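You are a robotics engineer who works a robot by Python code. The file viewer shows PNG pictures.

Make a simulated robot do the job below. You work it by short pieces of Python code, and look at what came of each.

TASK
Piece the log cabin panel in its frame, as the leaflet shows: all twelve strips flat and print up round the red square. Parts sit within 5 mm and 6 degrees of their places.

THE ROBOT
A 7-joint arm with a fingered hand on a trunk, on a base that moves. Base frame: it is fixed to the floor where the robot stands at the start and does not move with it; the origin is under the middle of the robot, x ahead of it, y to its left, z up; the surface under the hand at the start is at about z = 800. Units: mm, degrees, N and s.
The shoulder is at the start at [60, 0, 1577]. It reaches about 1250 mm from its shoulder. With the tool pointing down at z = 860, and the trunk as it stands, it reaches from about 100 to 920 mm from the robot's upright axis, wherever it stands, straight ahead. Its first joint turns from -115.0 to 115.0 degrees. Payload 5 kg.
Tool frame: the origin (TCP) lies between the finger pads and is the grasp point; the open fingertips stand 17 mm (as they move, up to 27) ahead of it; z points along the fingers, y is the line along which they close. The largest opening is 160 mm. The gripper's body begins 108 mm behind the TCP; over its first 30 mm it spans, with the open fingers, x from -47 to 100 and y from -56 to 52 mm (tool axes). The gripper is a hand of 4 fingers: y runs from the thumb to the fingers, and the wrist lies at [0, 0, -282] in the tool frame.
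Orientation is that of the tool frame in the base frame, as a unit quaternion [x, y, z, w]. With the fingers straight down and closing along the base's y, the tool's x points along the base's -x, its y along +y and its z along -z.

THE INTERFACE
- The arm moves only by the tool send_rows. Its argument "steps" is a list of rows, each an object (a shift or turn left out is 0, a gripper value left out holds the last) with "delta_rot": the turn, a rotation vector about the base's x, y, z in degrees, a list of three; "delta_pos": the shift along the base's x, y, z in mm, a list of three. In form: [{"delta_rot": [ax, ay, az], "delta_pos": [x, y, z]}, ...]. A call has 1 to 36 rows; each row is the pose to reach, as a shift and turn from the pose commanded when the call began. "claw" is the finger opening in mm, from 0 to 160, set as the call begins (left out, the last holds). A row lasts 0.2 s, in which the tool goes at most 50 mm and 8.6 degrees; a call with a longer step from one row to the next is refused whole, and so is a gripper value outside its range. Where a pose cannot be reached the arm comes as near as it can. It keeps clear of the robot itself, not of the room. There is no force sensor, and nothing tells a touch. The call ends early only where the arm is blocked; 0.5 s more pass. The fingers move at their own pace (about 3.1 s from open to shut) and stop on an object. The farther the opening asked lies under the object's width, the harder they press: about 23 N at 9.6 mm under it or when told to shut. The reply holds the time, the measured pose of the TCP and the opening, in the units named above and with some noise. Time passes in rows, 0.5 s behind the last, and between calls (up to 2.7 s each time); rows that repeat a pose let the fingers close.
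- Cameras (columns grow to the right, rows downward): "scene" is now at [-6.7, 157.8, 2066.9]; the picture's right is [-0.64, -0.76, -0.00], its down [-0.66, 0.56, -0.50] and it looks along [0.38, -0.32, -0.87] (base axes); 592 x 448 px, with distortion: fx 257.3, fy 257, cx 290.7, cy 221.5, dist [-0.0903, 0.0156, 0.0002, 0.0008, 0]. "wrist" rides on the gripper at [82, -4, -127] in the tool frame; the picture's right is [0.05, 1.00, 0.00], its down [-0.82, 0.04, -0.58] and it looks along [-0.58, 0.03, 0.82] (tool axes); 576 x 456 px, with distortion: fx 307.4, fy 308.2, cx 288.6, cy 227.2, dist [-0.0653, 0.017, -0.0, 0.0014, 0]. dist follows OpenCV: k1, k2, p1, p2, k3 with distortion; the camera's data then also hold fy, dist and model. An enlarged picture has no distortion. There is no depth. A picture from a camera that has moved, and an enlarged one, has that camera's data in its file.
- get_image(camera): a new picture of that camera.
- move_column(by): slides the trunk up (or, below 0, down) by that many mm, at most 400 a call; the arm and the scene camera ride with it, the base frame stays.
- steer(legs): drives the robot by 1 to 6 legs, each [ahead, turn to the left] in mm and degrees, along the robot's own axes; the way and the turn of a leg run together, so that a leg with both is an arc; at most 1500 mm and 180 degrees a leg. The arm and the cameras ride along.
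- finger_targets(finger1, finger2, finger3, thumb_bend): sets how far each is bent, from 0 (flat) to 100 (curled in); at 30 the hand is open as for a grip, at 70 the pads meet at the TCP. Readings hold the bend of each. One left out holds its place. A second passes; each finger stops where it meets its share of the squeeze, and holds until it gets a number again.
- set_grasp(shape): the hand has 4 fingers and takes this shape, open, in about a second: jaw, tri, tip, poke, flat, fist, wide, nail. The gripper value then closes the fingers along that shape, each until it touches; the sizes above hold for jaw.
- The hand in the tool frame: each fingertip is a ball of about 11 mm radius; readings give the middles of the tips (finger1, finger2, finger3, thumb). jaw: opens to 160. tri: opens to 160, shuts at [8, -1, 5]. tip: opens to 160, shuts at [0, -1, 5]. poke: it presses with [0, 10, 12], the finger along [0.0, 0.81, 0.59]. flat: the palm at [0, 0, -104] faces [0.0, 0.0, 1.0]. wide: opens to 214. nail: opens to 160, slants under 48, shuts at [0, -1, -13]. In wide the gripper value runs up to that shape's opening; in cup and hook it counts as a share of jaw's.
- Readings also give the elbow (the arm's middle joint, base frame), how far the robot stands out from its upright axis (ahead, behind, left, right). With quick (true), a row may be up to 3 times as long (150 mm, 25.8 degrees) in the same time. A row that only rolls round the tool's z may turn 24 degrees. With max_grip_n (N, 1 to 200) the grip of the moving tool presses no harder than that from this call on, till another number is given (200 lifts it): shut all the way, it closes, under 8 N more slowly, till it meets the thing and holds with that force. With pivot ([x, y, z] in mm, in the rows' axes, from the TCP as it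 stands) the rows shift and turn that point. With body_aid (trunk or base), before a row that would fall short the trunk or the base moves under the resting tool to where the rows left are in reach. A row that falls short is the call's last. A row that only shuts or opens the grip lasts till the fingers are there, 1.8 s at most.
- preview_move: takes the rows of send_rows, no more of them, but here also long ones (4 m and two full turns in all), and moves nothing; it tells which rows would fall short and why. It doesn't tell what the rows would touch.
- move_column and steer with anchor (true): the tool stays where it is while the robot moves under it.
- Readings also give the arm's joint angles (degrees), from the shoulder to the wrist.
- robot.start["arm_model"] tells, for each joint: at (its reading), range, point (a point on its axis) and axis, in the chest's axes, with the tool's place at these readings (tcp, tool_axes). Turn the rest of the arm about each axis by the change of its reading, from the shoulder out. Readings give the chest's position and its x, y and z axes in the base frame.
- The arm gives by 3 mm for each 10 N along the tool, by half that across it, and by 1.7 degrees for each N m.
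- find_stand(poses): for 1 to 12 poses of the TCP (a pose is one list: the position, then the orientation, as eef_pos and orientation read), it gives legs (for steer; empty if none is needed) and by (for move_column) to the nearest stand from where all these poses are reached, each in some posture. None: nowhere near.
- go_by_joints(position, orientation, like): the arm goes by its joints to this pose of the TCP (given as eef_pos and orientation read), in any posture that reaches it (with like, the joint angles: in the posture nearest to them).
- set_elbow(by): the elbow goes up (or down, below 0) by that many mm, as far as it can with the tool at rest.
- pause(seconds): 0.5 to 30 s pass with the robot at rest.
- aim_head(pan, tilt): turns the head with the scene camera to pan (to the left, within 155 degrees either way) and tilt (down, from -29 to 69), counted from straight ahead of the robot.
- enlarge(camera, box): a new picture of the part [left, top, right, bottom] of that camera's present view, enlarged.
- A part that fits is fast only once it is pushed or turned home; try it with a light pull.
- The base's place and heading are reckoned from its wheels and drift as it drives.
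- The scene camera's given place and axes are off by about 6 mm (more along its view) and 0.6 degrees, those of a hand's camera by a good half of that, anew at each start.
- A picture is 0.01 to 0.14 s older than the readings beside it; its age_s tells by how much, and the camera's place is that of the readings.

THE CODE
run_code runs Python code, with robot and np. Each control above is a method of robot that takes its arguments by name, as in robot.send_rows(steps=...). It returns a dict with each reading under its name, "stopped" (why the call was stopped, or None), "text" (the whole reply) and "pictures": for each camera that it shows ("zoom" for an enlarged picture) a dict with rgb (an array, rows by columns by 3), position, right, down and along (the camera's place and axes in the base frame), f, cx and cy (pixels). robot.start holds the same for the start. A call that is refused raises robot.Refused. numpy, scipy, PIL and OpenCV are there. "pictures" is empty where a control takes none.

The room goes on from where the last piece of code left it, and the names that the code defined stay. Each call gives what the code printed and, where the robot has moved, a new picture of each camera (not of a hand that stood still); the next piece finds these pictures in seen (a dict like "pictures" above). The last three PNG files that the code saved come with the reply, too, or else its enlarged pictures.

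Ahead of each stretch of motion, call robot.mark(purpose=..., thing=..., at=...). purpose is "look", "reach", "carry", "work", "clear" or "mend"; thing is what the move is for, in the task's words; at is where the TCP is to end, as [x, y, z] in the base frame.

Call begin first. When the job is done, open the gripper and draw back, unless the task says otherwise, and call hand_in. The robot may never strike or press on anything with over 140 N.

Request:
begin()

```text
The code runs in /workdir/runs/start0.
t: 0.0
eef_pos: [340.2, -655.3, 1028.5]
orientation: [0.0, 1.0, -0.001, -0.001]
gripper_width: 160.1
shape: jaw
bend: [30.0, 30.0, 30.0, 30.0]
fingertips: [[29.9, 89.7, 7.0], [-0.4, 89.8, 6.9], [-29.9, 90.7, 7.6], [-0.2, -91.7, 4.0]]
joint angles: [90.5, 76.6, 34.8, 86.2, -63.0, 38.6, -114.5]
elbow: [81.3, -492.1, 1657.6]
trunk travel left (down, up): [-932.0, 58.0]
robot x, y, heading: [0.2, -2.6, -0.1]
stands out: [408.0, 310.0, 350.0, 763.0]
chest position: [0.2, 0.2, 1578.8]
chest axes: [[1.0, 0.0, 0.0], [0.0, 1.0, 0.0003], [0.0, -0.0003, 1.0]]
head pan, tilt: [-40.1, 60.0]
at 0 s; pictures: scene, wrist
```

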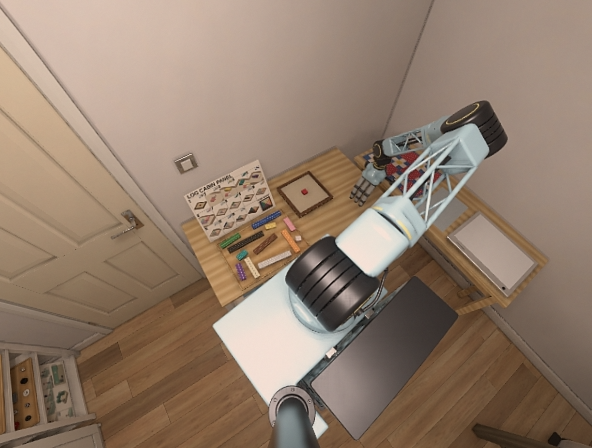

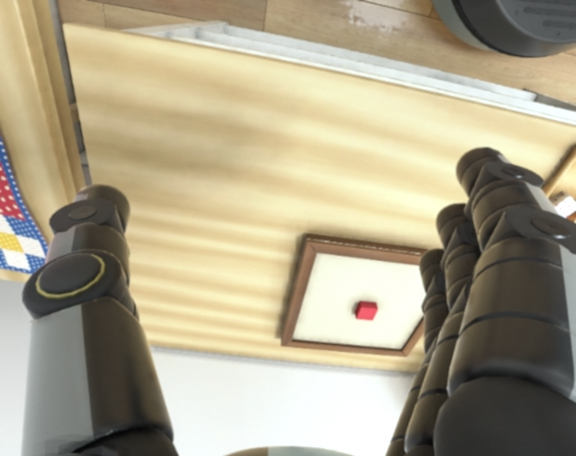

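```python
from PIL import Image
print(robot.start.keys())
print(robot.start['arm_model'])
for k,v in robot.start['pictures'].items():
    print(k,{a:b for a,b in v.items() if a!='rgb'})
z1=robot.enlarge(camera='scene',box=[180,155,280,245])
z2=robot.enlarge(camera='scene',box=[210,205,310,295])
z3=robot.enlarge(camera='scene',box=[265,160,345,225])
print(z1['text'])
for z in (z1,z2,z3):
    p=z['pictures']['zoom'];print({a:b for a,b in p.items() if a!='rgb'},p['rgb'].shape)
```

```text
dict_keys(['stopped', 'text', 't', 'eef_pos', 'orientation', 'gripper_width', 'shape', 'bend', 'fingertips', 'joint angles', 'elbow', 'trunk travel left (down, up)', 'robot x, y, heading', 'stands out', 'chest position', 'chest axes', 'head pan, tilt', 'pictures', 'arm_model'])
{'at': [90.47, 76.58, 34.84, 86.2, -62.97, 38.61, -114.45], 'range': [[-112.0, 112.0], [-18.0, 155.0], [-147.0, 147.0], [2.0, 147.0], [-164.0, 164.0], [-115.0, 115.0], [-172.0, 172.0]], 'point': [[60.0, 0.4, -99.9], [60.0, 0.4, 0.1], [58.8, -145.2, 34.9], [80.6, -493.6, 81.5], [162.4, -573.2, -21.3], [340.3, -654.4, -266.1], [340.3, -654.5, -336.1]], 'axis': [[0.0, -0.0003, -1.0], [1.0, -0.0082, 0.0], [-0.008, -0.9726, 0.2323], [0.8218, 0.1259, 0.5557], [0.568, -0.2594, -0.7811], [0.4142, 0.9102, -0.0011], [0.0001, -0.0012, -1.0]], 'slides': [False, False, False, False, False, False, False], 'tcp': [340.4, -654.8, -547.8], 'tool_axes': [[-1.0, 0.0003, -0.0001], [0.0003, 1.0, -0.0012], [0.0001, -0.0012, -1.0]]}
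scene {'position': array([  -6.7,  157.8, 2066.9]), 'right': array([-6.444e-01, -7.647e-01, -2.000e-04]), 'down': array([-0.662 ,  0.558 , -0.5005]), 'along': array([ 0.3828, -0.3224, -0.8657]), 'f': 257.3, 'cx': 290.7, 'cy': 221.5, 'fy': 257.0, 'dist': array([-0.0903,  0.0156,  0.0002,  0.0008,  0.    ]), 'model': 'radial', 'age_s': 0.047}
wrist {'position': array([ 257.4, -660. , 1156.2]), 'right': array([-5.080e-02,  9.987e-01, -9.000e-04]), 'down': array([0.815 , 0.042 , 0.5779]), 'along': array([ 0.5772,  0.0287, -0.8161]), 'f': 307.4, 'cx': 288.6, 'cy': 227.2, 'fy': 308.2, 'dist': array([-0.0653,  0.017 , -0.    ,  0.0014,  0.    ]), 'model': 'radial', 'age_s': 0.044}
4.89 times; it has an f, cx and cy of its own
{'position': array([  -6.7,  157.8, 2066.9]), 'right': array([-6.444e-01, -7.647e-01, -2.000e-04]), 'down': array([-0.662 ,  0.558 , -0.5005]), 'along': array([ 0.3828, -0.3224, -0.8657]), 'f': 1257.2, 'cx': 599.1, 'cy': 333.1, 'age_s': 0.047} (450, 592, 3)
{'position': array([  -6.7,  157.8, 2066.9]), 'right': array([-6.444e-01, -7.647e-01, -2.000e-04]), 'down': array([-0.662 ,  0.558 , -0.5005]), 'along': array([ 0.3828, -0.3224, -0.8657]), 'f': 1266.3, 'cx': 450.0, 'cy': 82.2, 'age_s': 0.047} (450, 592, 3)
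{'position': array([  -6.7,  157.8, 2066.9]), 'right': array([-6.444e-01, -7.647e-01, -2.000e-04]), 'down': array([-0.662 ,  0.558 , -0.5005]), 'along': array([ 0.3828, -0.3224, -0.8657]), 'f': 1765.5, 'cx': 196.7, 'cy': 426.4, 'age_s': 0.047} (450, 592, 3)
at 0 s; pictures: 002_zoom.png, 003_zoom.png, 004_zoom.png
```

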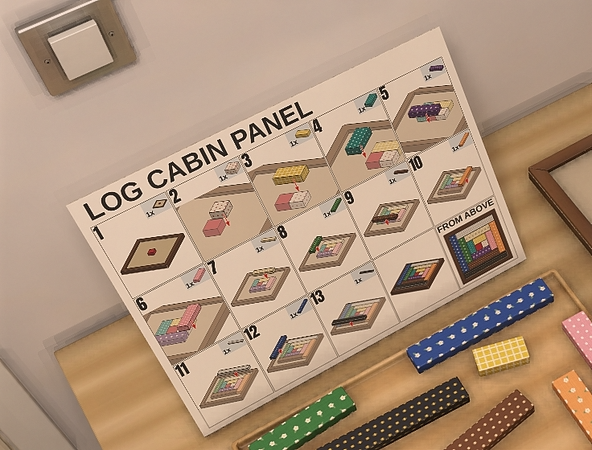

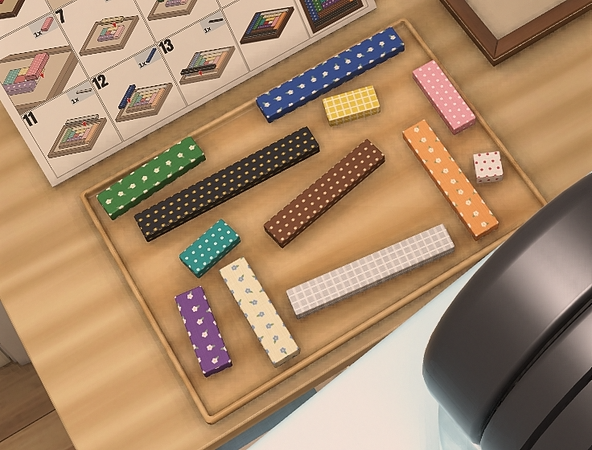

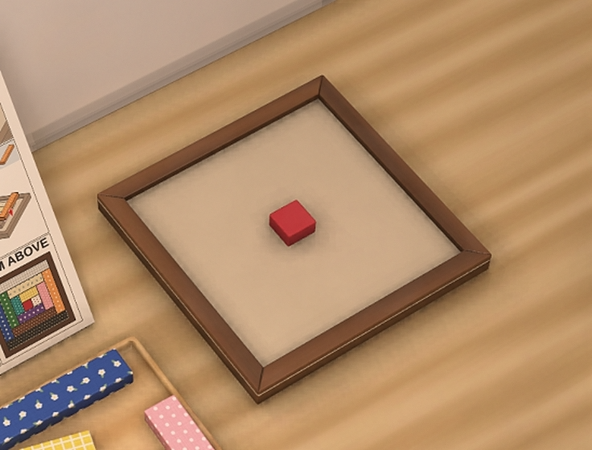

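```python
import cv2
def zoom(cam,box):
    return robot.enlarge(camera=cam,box=box)['pictures']['zoom']
Z={}
Z['top']=zoom('scene',[248,188,278,214])
Z['a']=zoom('scene',[190,170,240,215])
Z['b']=zoom('scene',[225,160,275,205])
for k in Z: print(k, Z[k]['f'])
```

```text
top 3505.7
a 2519.5
b 2529.9
at 0 s; pictures: 005_zoom.png, 006_zoom.png, 007_zoom.png
```

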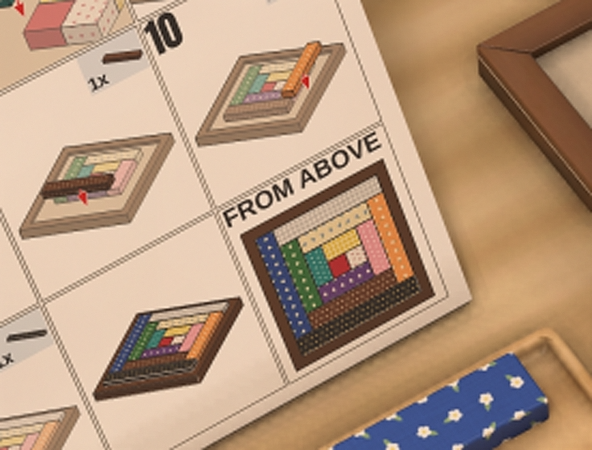

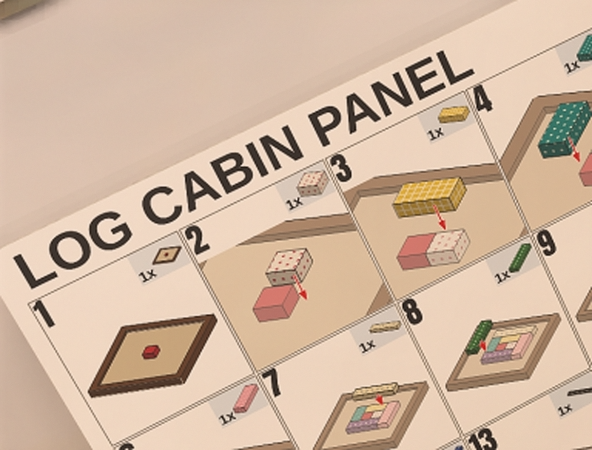

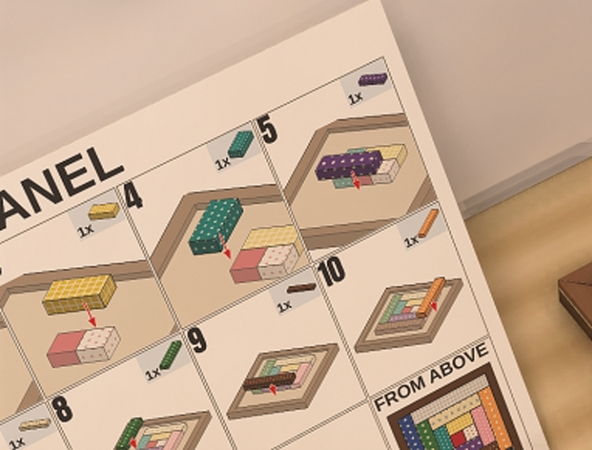

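```python
def proj(p,P):
    P=np.atleast_2d(np.asarray(P,float))
    d=P-p['position']
    x=d@p['right']/(d@p['along']); y=d@p['down']/(d@p['along'])
    if 'dist' in p and p.get('dist') is not None:
        k1,k2,p1,p2,k3=p['dist']; r2=x*x+y*y; s=1+k1*r2+k2*r2*r2+k3*r2**3
        x,y=x*s+2*p1*x*y+p2*(r2+2*x*x), y*s+p1*(r2+2*y*y)+2*p2*x*y
    return np.stack([p['f']*x+p['cx'],p.get('fy',p['f'])*y+p['cy']],1)
def ray(p,uv):
    uv=np.atleast_2d(np.asarray(uv,float))
    x=(uv[:,0]-p['cx'])/p['f']; y=(uv[:,1]-p['cy'])/p.get('fy',p['f'])
    if 'dist' in p and p.get('dist') is not None:
        k1,k2,p1,p2,k3=p['dist']; x0,y0=x.copy(),y.copy()
        for i in range(30):
            r2=x*x+y*y; s=1+k1*r2+k2*r2*r2+k3*r2**3
            x,y=(x0-2*p1*x*y-p2*(r2+2*x*x))/s,(y0-p1*(r2+2*y*y)-2*p2*x*y)/s
    d=x[:,None]*p['right']+y[:,None]*p['down']+p['along']
    return d/np.linalg.norm(d,axis=1)[:,None]
def onz(p,uv,z):
    d=ray(p,uv); t=(z-p['position'][2])/d[:,2]
    return p['position']+d*t[:,None]
def tri(ps,uvs):
    A=np.zeros((3,3));b=np.zeros(3)
    for p,uv in zip(ps,uvs):
        d=ray(p,uv)[0];M=np.eye(3)-np.outer(d,d);A+=M;b+=M@p['position']
    X=np.linalg.solve(A,b)
    return X,[np.linalg.norm(np.cross(X-p['position'],ray(p,uv)[0])) for p,uv in zip(ps,uvs)]
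S0=robot.start['pictures']['scene'];W0=robot.start['pictures']['wrist']
pf=z3['pictures']['zoom'];pt=z2['pictures']['zoom']
print(onz(pf,[[98,196],[322,75],[490,254],[259,396]],815))
print(onz(pf,[[126,198],[319,97],[461,251],[263,366]],815))
print(onz(pf,[[292,219]],815))
print(onz(W0,[[367,310]],815), tri([pf,W0],[[292,219],[367,310]]))
print(onz(pt,[[82,193],[404,19],[210,422]],805))
Z['wf']=zoom('wrist',[270,220,450,370])
Z['f2']=zoom('scene',[275,168,337,218])
```

```text
[[ 783.53295641 -393.51335871  815.        ]
 [ 759.42646271 -639.22120356  815.        ]
 [ 514.97470493 -614.50650408  815.        ]
 [ 535.86954644 -366.55940955  815.        ]]
[[ 765.82426127 -411.08900724  815.        ]
 [ 741.64361498 -619.40838494  815.        ]
 [ 533.48540676 -597.49849587  815.        ]
 [ 555.74843657 -388.35854786  815.        ]]
[[ 653.88796571 -508.13212945  815.        ]]
[[ 663.27376321 -506.59436141  815.        ]] (array([ 654.37201031, -507.99819305,  819.26538056]), [np.float64(2.788927226011445), np.float64(2.7889272260113045)])
[[ 703.93430238   86.55445835  805.        ]
 [ 652.60659144 -326.22434404  805.        ]
 [ 406.32172239  122.80214062  805.        ]]
at 0 s; pictures: 008_zoom.png, 009_zoom.png
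```

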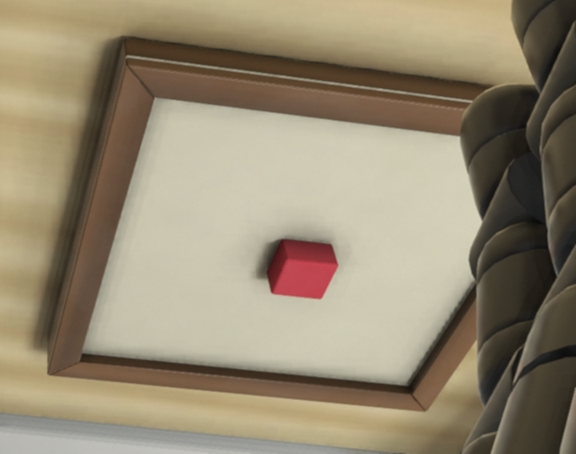

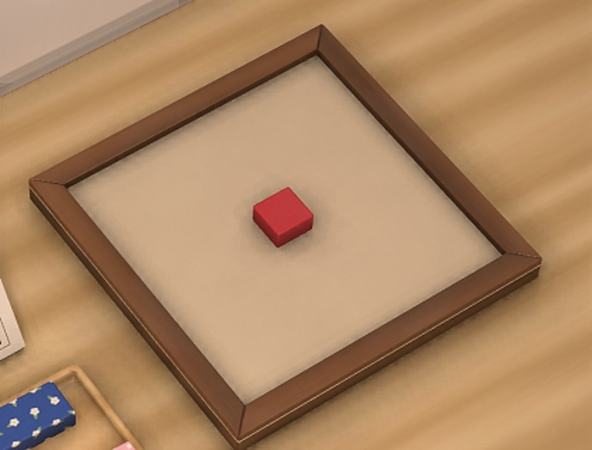

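```python
def ortho(p,x0,x1,y0,y1,z,s=2.0,grid=50):
    # picture: up = +x, left = +y
    H=int((x1-x0)*s);W=int((y1-y0)*s)
    r,c=np.mgrid[0:H,0:W]
    P=np.stack([x1-r.ravel()/s,y1-c.ravel()/s,np.full(r.size,float(z))],1)
    uv=proj(p,P).astype(np.float32)
    im=cv2.remap(np.ascontiguousarray(p['rgb']),uv[:,0].reshape(H,W),uv[:,1].reshape(H,W),cv2.INTER_CUBIC)
    if grid:
        for x in np.arange(np.ceil(x0/grid)*grid,x1,grid):
            rr=int((x1-x)*s);cv2.line(im,(0,rr),(8,rr),(0,0,255),1);cv2.putText(im,str(int(x)),(10,rr+4),0,0.4,(0,0,255),1)
        for y in np.arange(np.ceil(y0/grid)*grid,y1,grid):
            cc=int((y1-y)*s);cv2.line(im,(cc,0),(cc,8),(0,0,255),1);cv2.putText(im,str(int(y)),(cc-12,20),0,0.4,(0,0,255),1)
    return im
def save(im,n): Image.fromarray(im).save(n)
save(ortho(pt,350,750,-350,150,817,2),'o1.png')
save(ortho(Z['f2'],490,810,-660,-340,817,3),'o2.png')
save(ortho(S0,200,1000,-1000,400,800,0.8,100),'o3.png')
```

```text
at 0 s; pictures: o1.png, o2.png, o3.png
```

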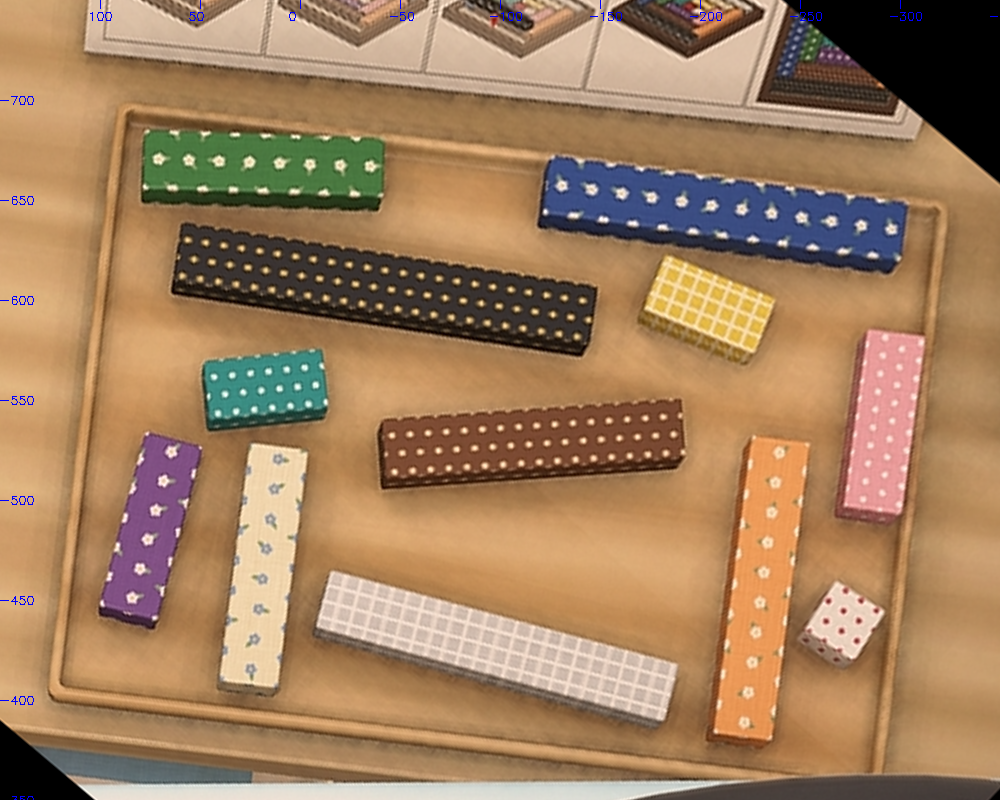

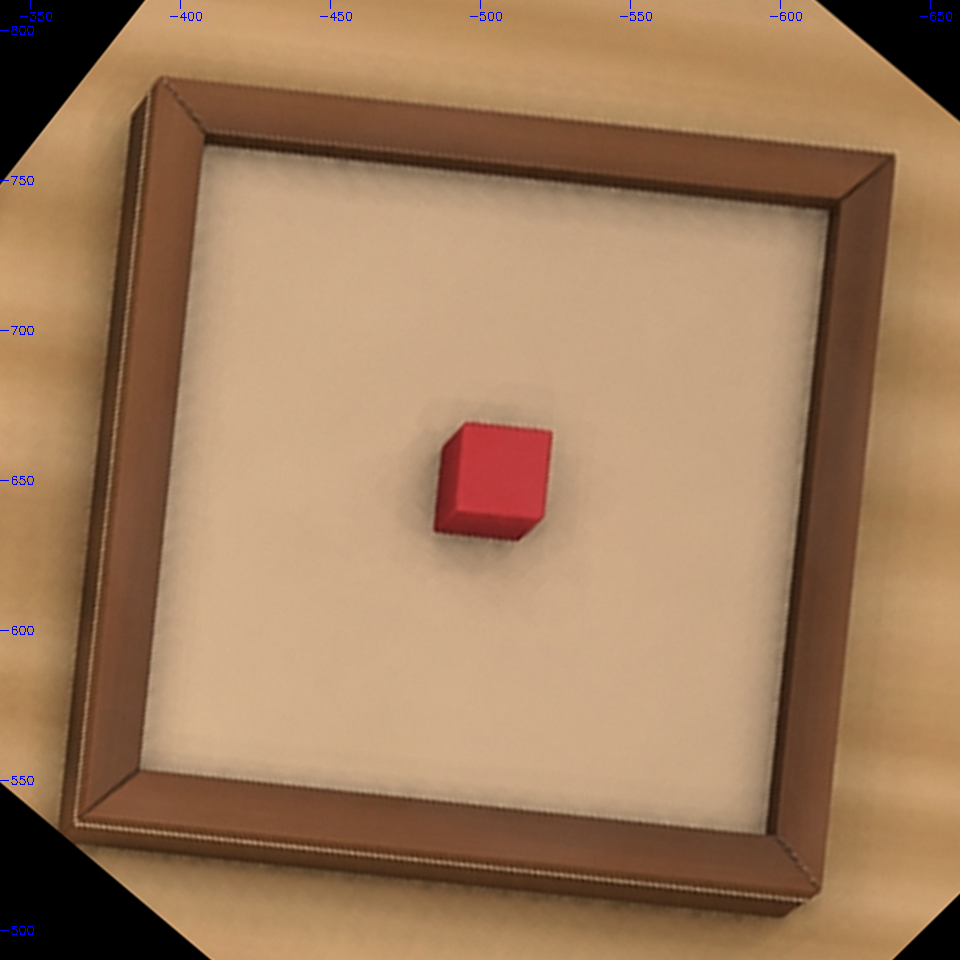

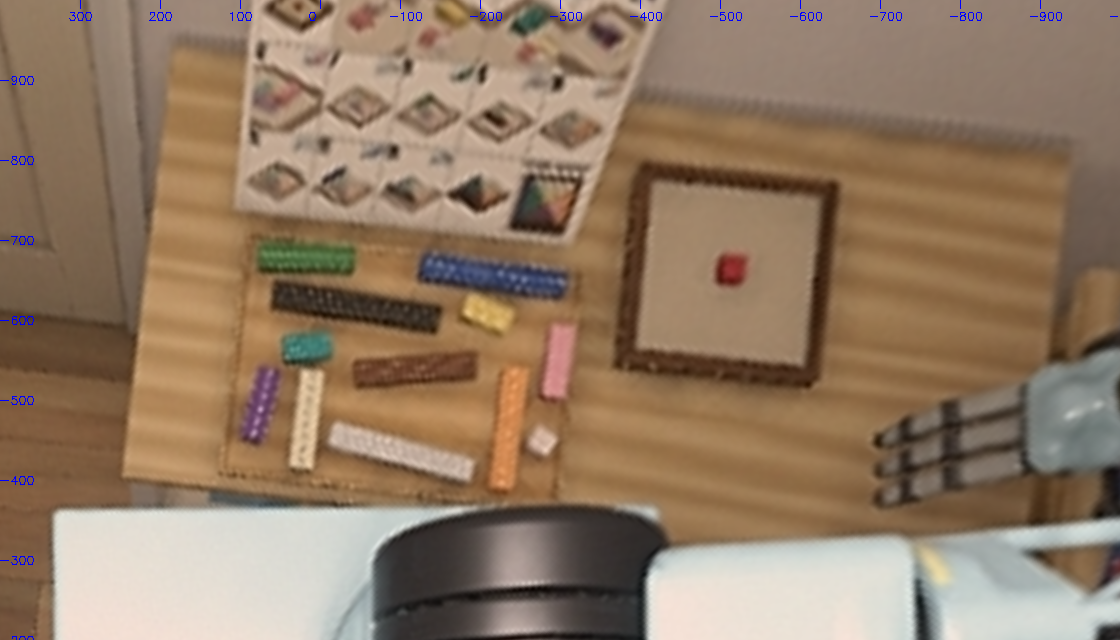

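```python
from scipy.spatial.transform import Rotation as Rot
src=np.float32([[241,235],[383,160],[436,294],[297,371]])
M=cv2.getPerspectiveTransform(src,np.float32([[20,20],[580,20],[580,580],[20,580]]))
save(cv2.warpPerspective(Z['top']['rgb'],M,(600,600),flags=cv2.INTER_CUBIC),'leaf.png')
Z['hand']=zoom('scene',[340,150,410,215]); save(Z['hand']['rgb'],'hand.png')
Z['t1']=zoom('scene',[225,250,275,295]); save(Z['t1']['rgb'],'t1.png')
def Rdown(yaw):
    return Rot.from_euler('z',yaw,degrees=True)*Rot.from_quat([0,1,0,0])
def pose(p,yaw): return list(map(float,p))+list(map(float,Rdown(yaw).as_quat()))
print(robot.find_stand(poses=[pose([744,-533,830],-6),pose([645,-598,830],84),pose([645,-598,830],-96),pose([668,18,830],0),pose([441,-272,830],57),pose([467,17,830],84),pose([467,17,830],-96),pose([744,-533,900],-6)])['text'])
```

```text
legs: [[0.0, -90.0], [225.0, 0.0], [0.0, 90.0]]
by: -300.0
at 0 s; pictures: scene, wrist, leaf.png, hand.png, t1.png
```

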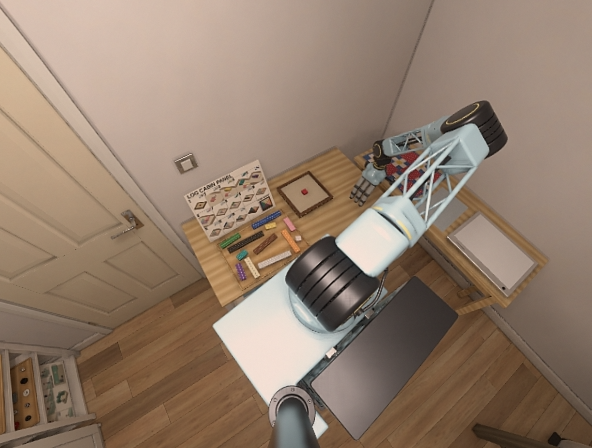

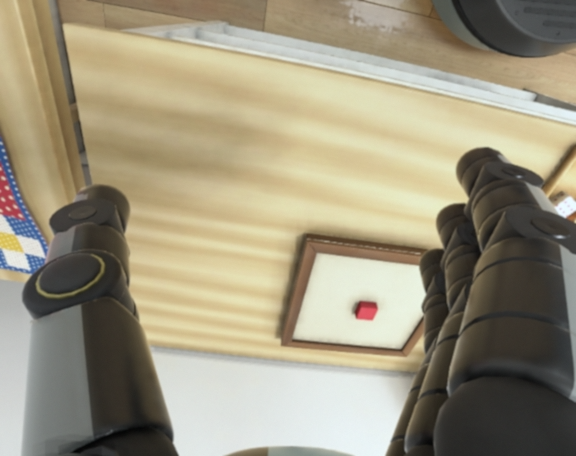

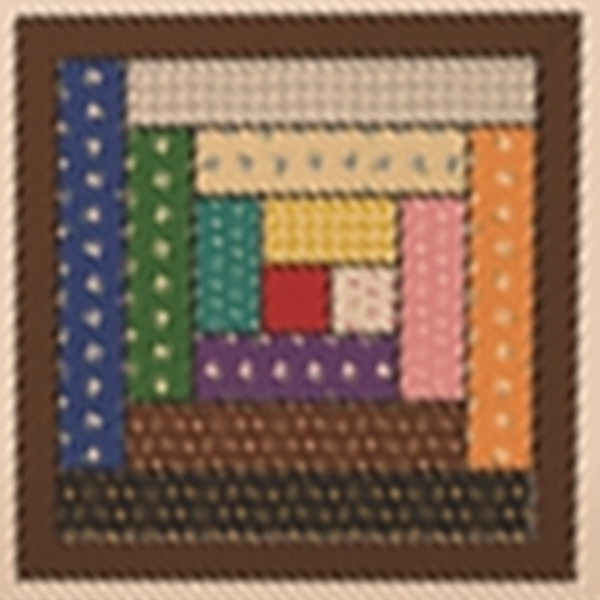

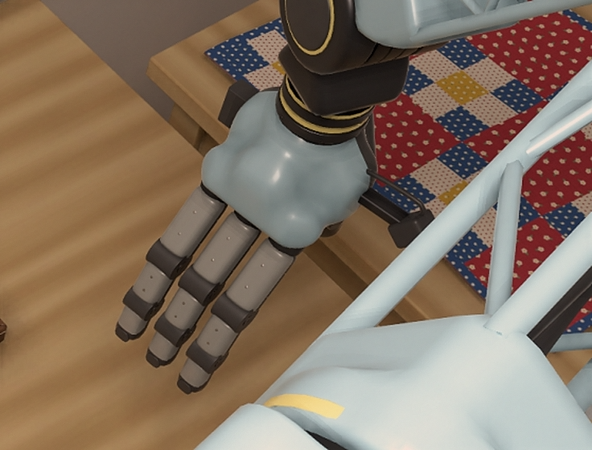

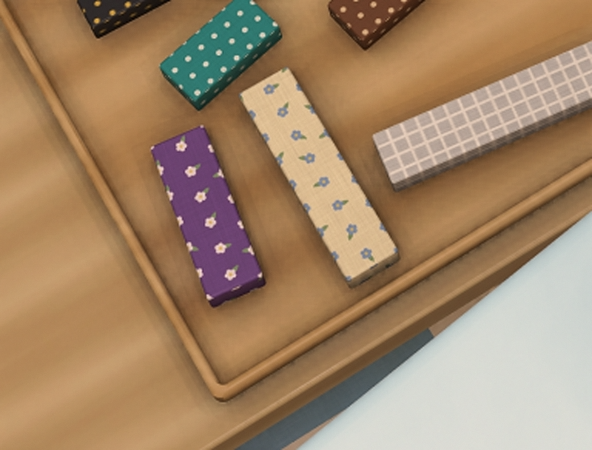

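```python
tests={'grayP':([744,-518,830],-6),'grayPh':([744,-518,880],-6),'orP84':([630,-596,830],84),'orP-96':([630,-596,830],-96),'orPh84':([630,-596,880],84),'green':([668,18,830],0),'white57':([441,-272,830],57),'white-123':([441,-272,830],-123),'cream84':([467,17,830],84),'cream-96':([467,17,830],-96),'blueP':([678,-420,830],84),'blueP-':([678,-420,830],-96),'creamP':([714,-514,830],-6)}
for k,(p,y) in tests.items():
    r=robot.find_stand(poses=[pose(p,y)])
    print(k,r['text'].replace('\n',' | '))
```

```text
grayP legs: [[0.0, -90.0], [225.0, 0.0], [0.0, 90.0]] | by: -300.0
grayPh legs: [[0.0, -90.0], [225.0, 0.0], [0.0, 90.0]] | by: -200.0
orP84 legs: [[0.0, -90.0], [150.0, 0.0], [0.0, 90.0]] | by: -200.0
orP-96 legs: [[0.0, -90.0], [150.0, 0.0], [0.0, 90.0]] | by: -200.0
orPh84 legs: [[0.0, -90.0], [150.0, 0.0], [0.0, 90.0]] | by: -200.0
green legs: [] | by: 0.0
white57 legs: [] | by: 0.0
white-123 legs: [] | by: 0.0
cream84 legs: [] | by: 0.0
cream-96 legs: [] | by: 0.0
blueP legs: [] | by: -300.0
blueP- legs: [] | by: -300.0
creamP legs: [[0.0, -90.0], [150.0, 0.0], [0.0, 90.0]] | by: -300.0
at 0 s; pictures: scene, wrist
```

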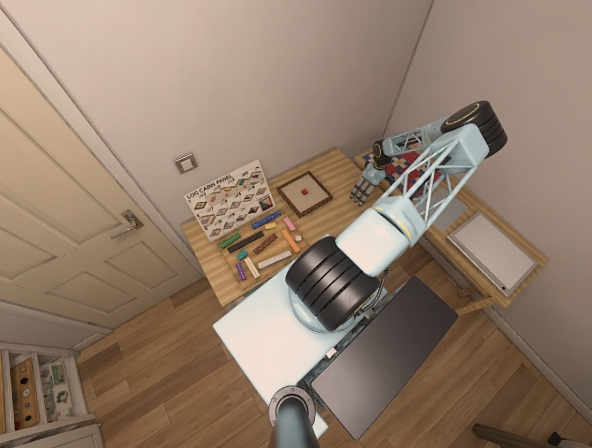

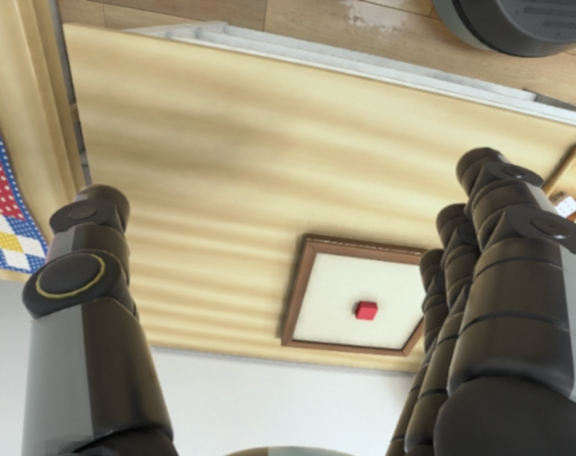

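```python
AM=robot.start['arm_model']
q0=np.array(AM['at']);PT=np.array(AM['point']);AX=np.array(AM['axis']);AX/=np.linalg.norm(AX,axis=1)[:,None];RNG=np.array(AM['range'])
def fk(q):
    R=np.eye(3);t=np.zeros(3);pts=[]
    for i in range(7):
        pts.append(R@PT[i]+t)
        Ri=Rot.from_rotvec(AX[i]*np.radians(q[i]-q0[i])).as_matrix()
        t=R@(PT[i]-Ri@PT[i])+t;R=R@Ri
    return R@np.array(AM['tcp'])+t,R@np.array(AM['tool_axes']).T,np.array(pts)
print(np.linalg.norm(PT[3]-PT[1]),np.linalg.norm(PT[5]-PT[3]))
for q4 in (2,5,10,15,20,30,45):
    q=q0.copy();q[3]=q4;print(q4,np.linalg.norm(fk(q)[2][5]-PT[1]))
cur=robot.start
def rel(p,R,base=None):
    p0,R0=base
    return {'delta_pos':[float(v) for v in np.array(p)-p0],'delta_rot':[float(v) for v in (R*R0.inv()).as_rotvec(degrees=True)]}
B=(np.array(cur['eef_pos']),Rot.from_quat(cur['orientation']))
for k,(p,y) in tests.items():
    r=robot.preview_move(steps=[rel([450,-400,900],Rdown(0),B),rel(p,Rdown(y),B)])
    print(k,r['text'].replace('\n',' | '))
```

```text
501.0851424658288 462.73803604199213
2 961.2995702051679
5 962.7937946305393
10 963.8198623422753
15 963.0141498256248
20 960.3781981086549
30 949.6392357896034
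45 920.0431553333101
grayP would fall short: row 2 (row 2: the arm would meet the robot's body; short by 23.0 mm and 0.0 degrees; the last pose is in reach with the trunk moved by -50.0 mm; with body_aid the robot looks for a place from which the rows are in reach) | fingertips at the last pose, as now bent (base frame): [[724.0, -425.0, 824.0], [754.0, -428.0, 824.0], [783.0, -431.0, 824.0], [735.0, -609.0, 827.0]]
grayPh every row is in reach | fingertips at the last pose, as now bent (base frame): [[724.0, -425.0, 874.0], [754.0, -428.0, 874.0], [783.0, -431.0, 874.0], [735.0, -609.0, 877.0]]
orP84 would fall short: row 2 (row 2: joint 7 at its end (1 is at the shoulder); short by 50.0 mm and 15.0 degrees; the last pose is in reach with the trunk moved by -150.0 mm; with body_aid the robot looks for a place from which the rows are in reach) | fingertips at the last pose, as now bent (base frame): [[538.0, -616.0, 824.0], [541.0, -586.0, 824.0], [544.0, -556.0, 824.0], [722.0, -605.0, 827.0]]
orP-96 every row is in reach | fingertips at the last pose, as now bent (base frame): [[723.0, -575.0, 824.0], [720.0, -605.0, 824.0], [717.0, -635.0, 824.0], [539.0, -586.0, 827.0]]
orPh84 would fall short: row 2 (row 2: joint 7 at its end (1 is at the shoulder); short by 42.0 mm and 13.0 degrees; another posture of the arm reaches the last pose; with body_aid the robot looks for a place from which the rows are in reach) | fingertips at the last pose, as now bent (base frame): [[538.0, -616.0, 874.0], [541.0, -586.0, 874.0], [544.0, -556.0, 874.0], [722.0, -605.0, 877.0]]
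green every row is in reach | fingertips at the last pose, as now bent (base frame): [[638.0, 108.0, 824.0], [668.0, 108.0, 824.0], [698.0, 108.0, 824.0], [668.0, -74.0, 827.0]]
white57 every row is in reach | fingertips at the last pose, as now bent (base frame): [[349.0, -248.0, 824.0], [366.0, -223.0, 824.0], [382.0, -198.0, 824.0], [518.0, -322.0, 827.0]]
white-123 every row is in reach | fingertips at the last pose, as now bent (base frame): [[533.0, -296.0, 824.0], [517.0, -321.0, 824.0], [500.0, -346.0, 824.0], [364.0, -222.0, 827.0]]
cream84 every row is in reach | fingertips at the last pose, as now bent (base frame): [[375.0, -3.0, 824.0], [378.0, 27.0, 824.0], [381.0, 57.0, 824.0], [559.0, 8.0, 827.0]]
cream-96 every row is in reach | fingertips at the last pose, as now bent (base frame): [[560.0, 38.0, 824.0], [557.0, 8.0, 824.0], [554.0, -22.0, 824.0], [376.0, 27.0, 827.0]]
blueP every row is in reach | fingertips at the last pose, as now bent (base frame): [[586.0, -440.0, 824.0], [589.0, -410.0, 824.0], [592.0, -380.0, 824.0], [770.0, -429.0, 827.0]]
blueP- every row is in reach | fingertips at the last pose, as now bent (base frame): [[771.0, -399.0, 824.0], [768.0, -429.0, 824.0], [765.0, -459.0, 824.0], [587.0, -410.0, 827.0]]
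creamP would fall short: row 2 (row 2: the arm would meet the robot's body; short by 12.0 mm and 0.0 degrees; the last pose is in reach with the trunk moved by -150.0 mm; with body_aid the robot looks for a place from which the rows are in reach) | fingertips at the last pose, as now bent (base frame): [[694.0, -421.0, 824.0], [724.0, -424.0, 824.0], [753.0, -427.0, 824.0], [705.0, -605.0, 827.0]]
at 0 s; pictures: scene, wrist
```

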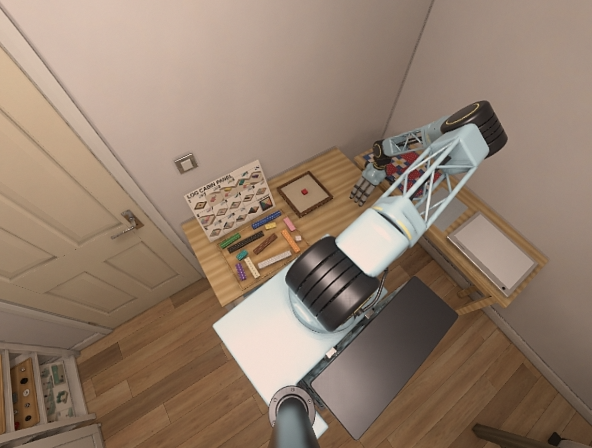

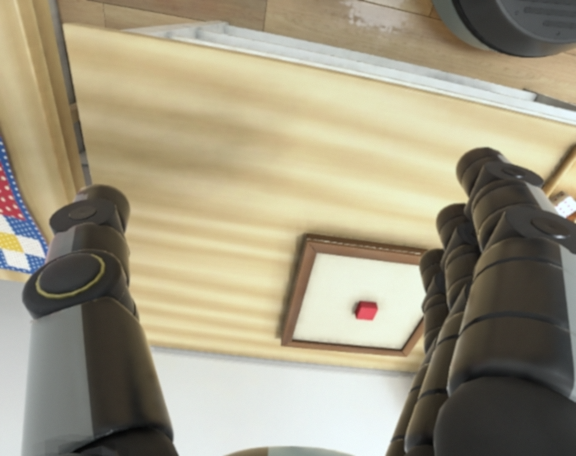

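```python
C=np.array([654,-508.]);TH=-6.2
def fpos(u,v,C=None,TH=None,pitch=30.):
    C=globals()['C'] if C is None else C; TH=globals()['TH'] if TH is None else TH
    t=np.radians(TH);up=np.array([np.cos(t),np.sin(t)]);rt=np.array([np.sin(t),-np.cos(t)])
    return C+pitch*(u*rt+v*up)
# name: units, (u right, v up), vertical?, pick xy, pick yaw
PL={'white':(1,(1,0),True,(441,-272),-123),'yellow':(2,(.5,1),False,(598,-205),-20),'teal':(2,(-1,.5),True,(558,17),6),
'purple':(3,(0,-1),False,(488,74),-101),'pink':(3,(2,0),True,(540,-291),-97),'cream':(4,(.5,2),False,(467,17),-97),
'green':(4,(-2,.5),True,(668,18),-2),'brown':(5,(0,-2),False,(529,-116),4),'orange':(5,(3,0),True,(457,-230),-97),
'gray':(6,(.5,3),False,(428,-102),-15),'blue':(6,(-3,.5),True,(645,-212),-8),'black':(7,(0,-3),True,(609,-44),-98)}
for dz in (150,200):
  print('trunk',-dz)
  for k,(n,uv,vert,pk,py) in PL.items():
    yp=TH-90 if vert else TH
    P=fpos(*uv)
    rows=[rel([*pk,900+dz],Rdown(py),B),rel([*pk,825+dz],Rdown(py),B),rel([*pk,890+dz],Rdown(py),B),rel([*P,890+dz],Rdown(yp),B),rel([*P,825+dz],Rdown(yp),B),rel([*P,900+dz],Rdown(yp),B)]
    r=robot.preview_move(steps=rows)
    print(k,P.round(),r['text'].split('\n')[0][:150])
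def tips_base(r):
    return np.array(r['eef_pos'])+Rot.from_quat(r['orientation']).apply(np.array(r['fingertips']))
im=cv2.resize(W0['rgb'],None,fx=2,fy=2,interpolation=cv2.INTER_CUBIC)
for T in tips_base(robot.start):
    d=T-W0['position'];d/=np.linalg.norm(d);a=np.cross(d,[0,0,1]);a/=np.linalg.norm(a);b=np.cross(d,a)
    th=np.linspace(0,2*np.pi,40)[:,None]
    for u in proj(W0,T+11*(np.cos(th)*a+np.sin(th)*b)): cv2.circle(im,(int(u[0]*2+.5),int(u[1]*2+.5)),1,(255,0,0),-1)
save(im,'tips.png')
```

```text
trunk -150
white [ 651. -538.] every row is in reach
yellow [ 682. -526.] every row is in reach
teal [ 672. -480.] every row is in reach
purple [ 624. -505.] every row is in reach
pink [ 648. -568.] every row is in reach
cream [ 712. -529.] every row is in reach
green [ 675. -450.] every row is in reach
brown [ 594. -502.] every row is in reach
orange [ 644. -597.] every row is in reach
gray [ 742. -533.] every row is in reach
blue [ 679. -420.] every row is in reach
black [ 565. -498.] every row is in reach
trunk -200
white [ 651. -538.] every row is in reach
yellow [ 682. -526.] every row is in reach
teal [ 672. -480.] every row is in reach
purple [ 624. -505.] every row is in reach
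pink [ 648. -568.] every row is in reach
cream [ 712. -529.] every row is in reach
green [ 675. -450.] every row is in reach
brown [ 594. -502.] every row is in reach
orange [ 644. -597.] every row is in reach
gray [ 742. -533.] every row is in reach
blue [ 679. -420.] every row is in reach
black [ 565. -498.] every row is in reach
at 0 s; pictures: scene, wrist, tips.png
```

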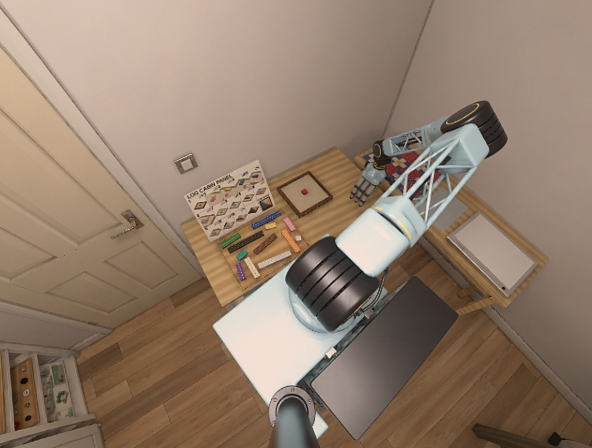

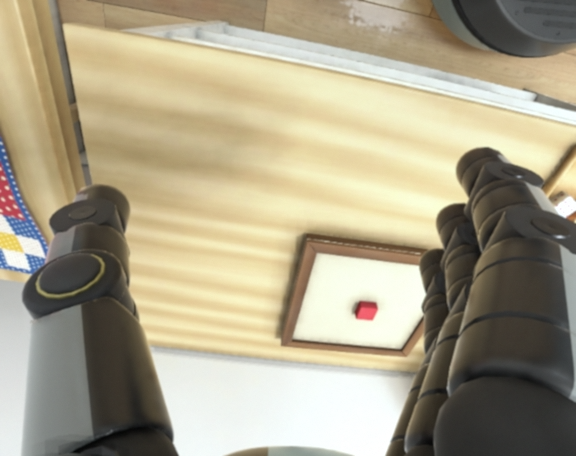

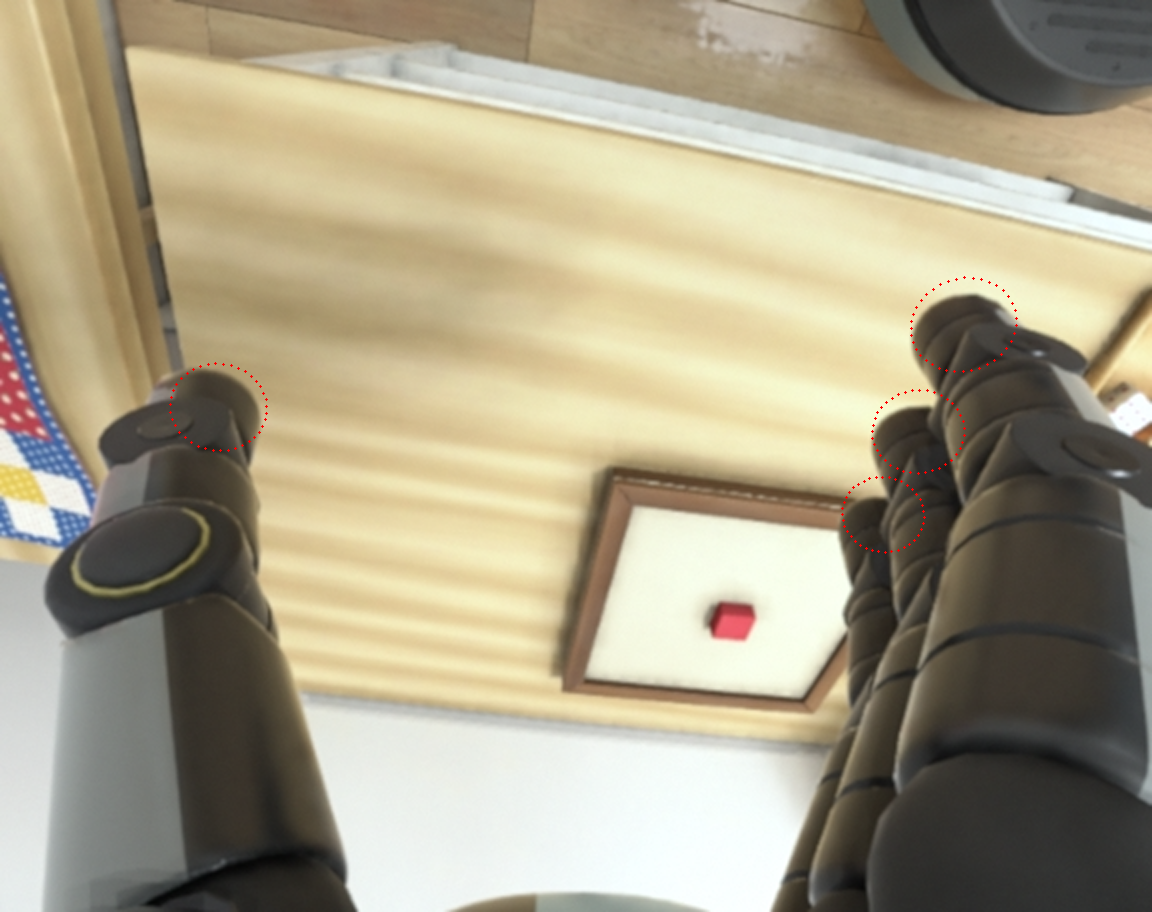

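```python
LOG=[]
def show(r,keys=('t','eef_pos','orientation','gripper_width','fingertips','bend','joint angles','stopped')):
    print({k:r.get(k) for k in keys})
robot.mark(purpose='reach',thing='white square strip',at=[441,-272,828])
r=robot.move_column(by=-190,anchor=True);print(r['text'])
r=robot.set_grasp(shape='tip');print(r['text'])
g=robot.get_image(camera='wrist');print(g['text'],g.keys())
```

```text
t: 3.4
eef_pos: [340.0, -655.9, 1029.6]
orientation: [0.0, 1.0, -0.001, -0.001]
gripper_width: 160.1
shape: jaw
bend: [30.0, 30.0, 30.0, 30.0]
fingertips: [[30.5, 89.9, 6.1], [0.1, 89.9, 5.7], [-29.7, 89.9, 7.0], [-0.2, -91.7, 4.0]]
joint angles: [96.3, 61.3, 43.9, 94.3, -54.7, 48.1, -118.2]
elbow: [37.2, -453.3, 1600.0]
trunk travel left (down, up): [-742.0, 248.0]
robot x, y, heading: [0.2, -2.6, -0.1]
stands out: [408.0, 310.0, 350.0, 764.0]
chest position: [-0.4, -0.2, 1387.6]
chest axes: [[1.0, 0.0, 0.0], [0.0, 1.0, 0.0003], [0.0, -0.0003, 1.0]]
head pan, tilt: [-40.1, 60.0]
t: 4.3
eef_pos: [339.9, -655.8, 1029.2]
orientation: [0.0, 1.0, -0.001, -0.001]
gripper_width: 160.1
shape: tip
bend: [4.0, 30.0, 4.0, 25.0]
fingertips: [[30.1, 121.9, -13.1], [0.1, 89.9, 5.7], [-29.8, 122.3, -13.9], [-0.1, -93.2, 3.7]]
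joint angles: [96.3, 61.3, 43.8, 94.3, -54.7, 48.1, -118.3]
elbow: [37.2, -453.3, 1600.0]
trunk travel left (down, up): [-742.0, 248.0]
robot x, y, heading: [0.2, -2.6, -0.1]
stands out: [408.0, 310.0, 350.0, 764.0]
chest position: [-0.4, -0.1, 1387.7]
chest axes: [[1.0, 0.0, 0.0], [0.0, 1.0, 0.0003], [0.0, -0.0003, 1.0]]
head pan, tilt: [-40.1, 60.0]
taken dict_keys(['stopped', 'text', 'taken', 'pictures'])
at 4 s; pictures: scene, wrist
```

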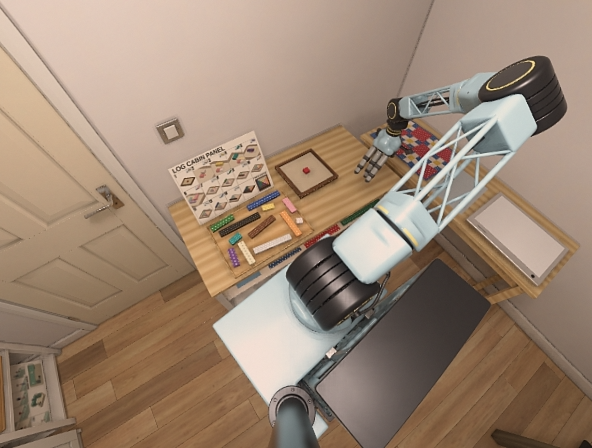

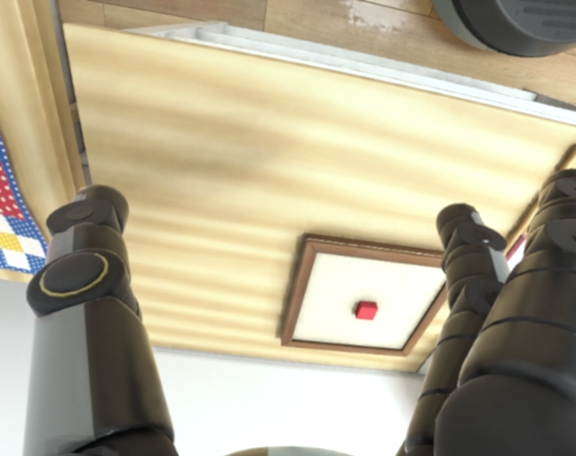

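```python
S1=seen['scene'];W1=seen['wrist'];R1=r
Z['trayL']=zoom('scene',[200,200,290,275])
Z['trayR']=zoom('scene',[235,180,325,255])
Z['fr']=zoom('scene',[268,143,346,202])
Z['under']=zoom('scene',[240,190,390,300])
Z['wf1']=zoom('wrist',[275,225,455,365])
save(ortho(Z['trayL'],370,730,-130,140,817,3),'o1.png')
save(ortho(Z['trayR'],340,700,-340,-30,817,3),'o2.png')
save(Z['under']['rgb'],'u.png')
```

```text
at 4 s; pictures: o1.png, o2.png, u.png
```

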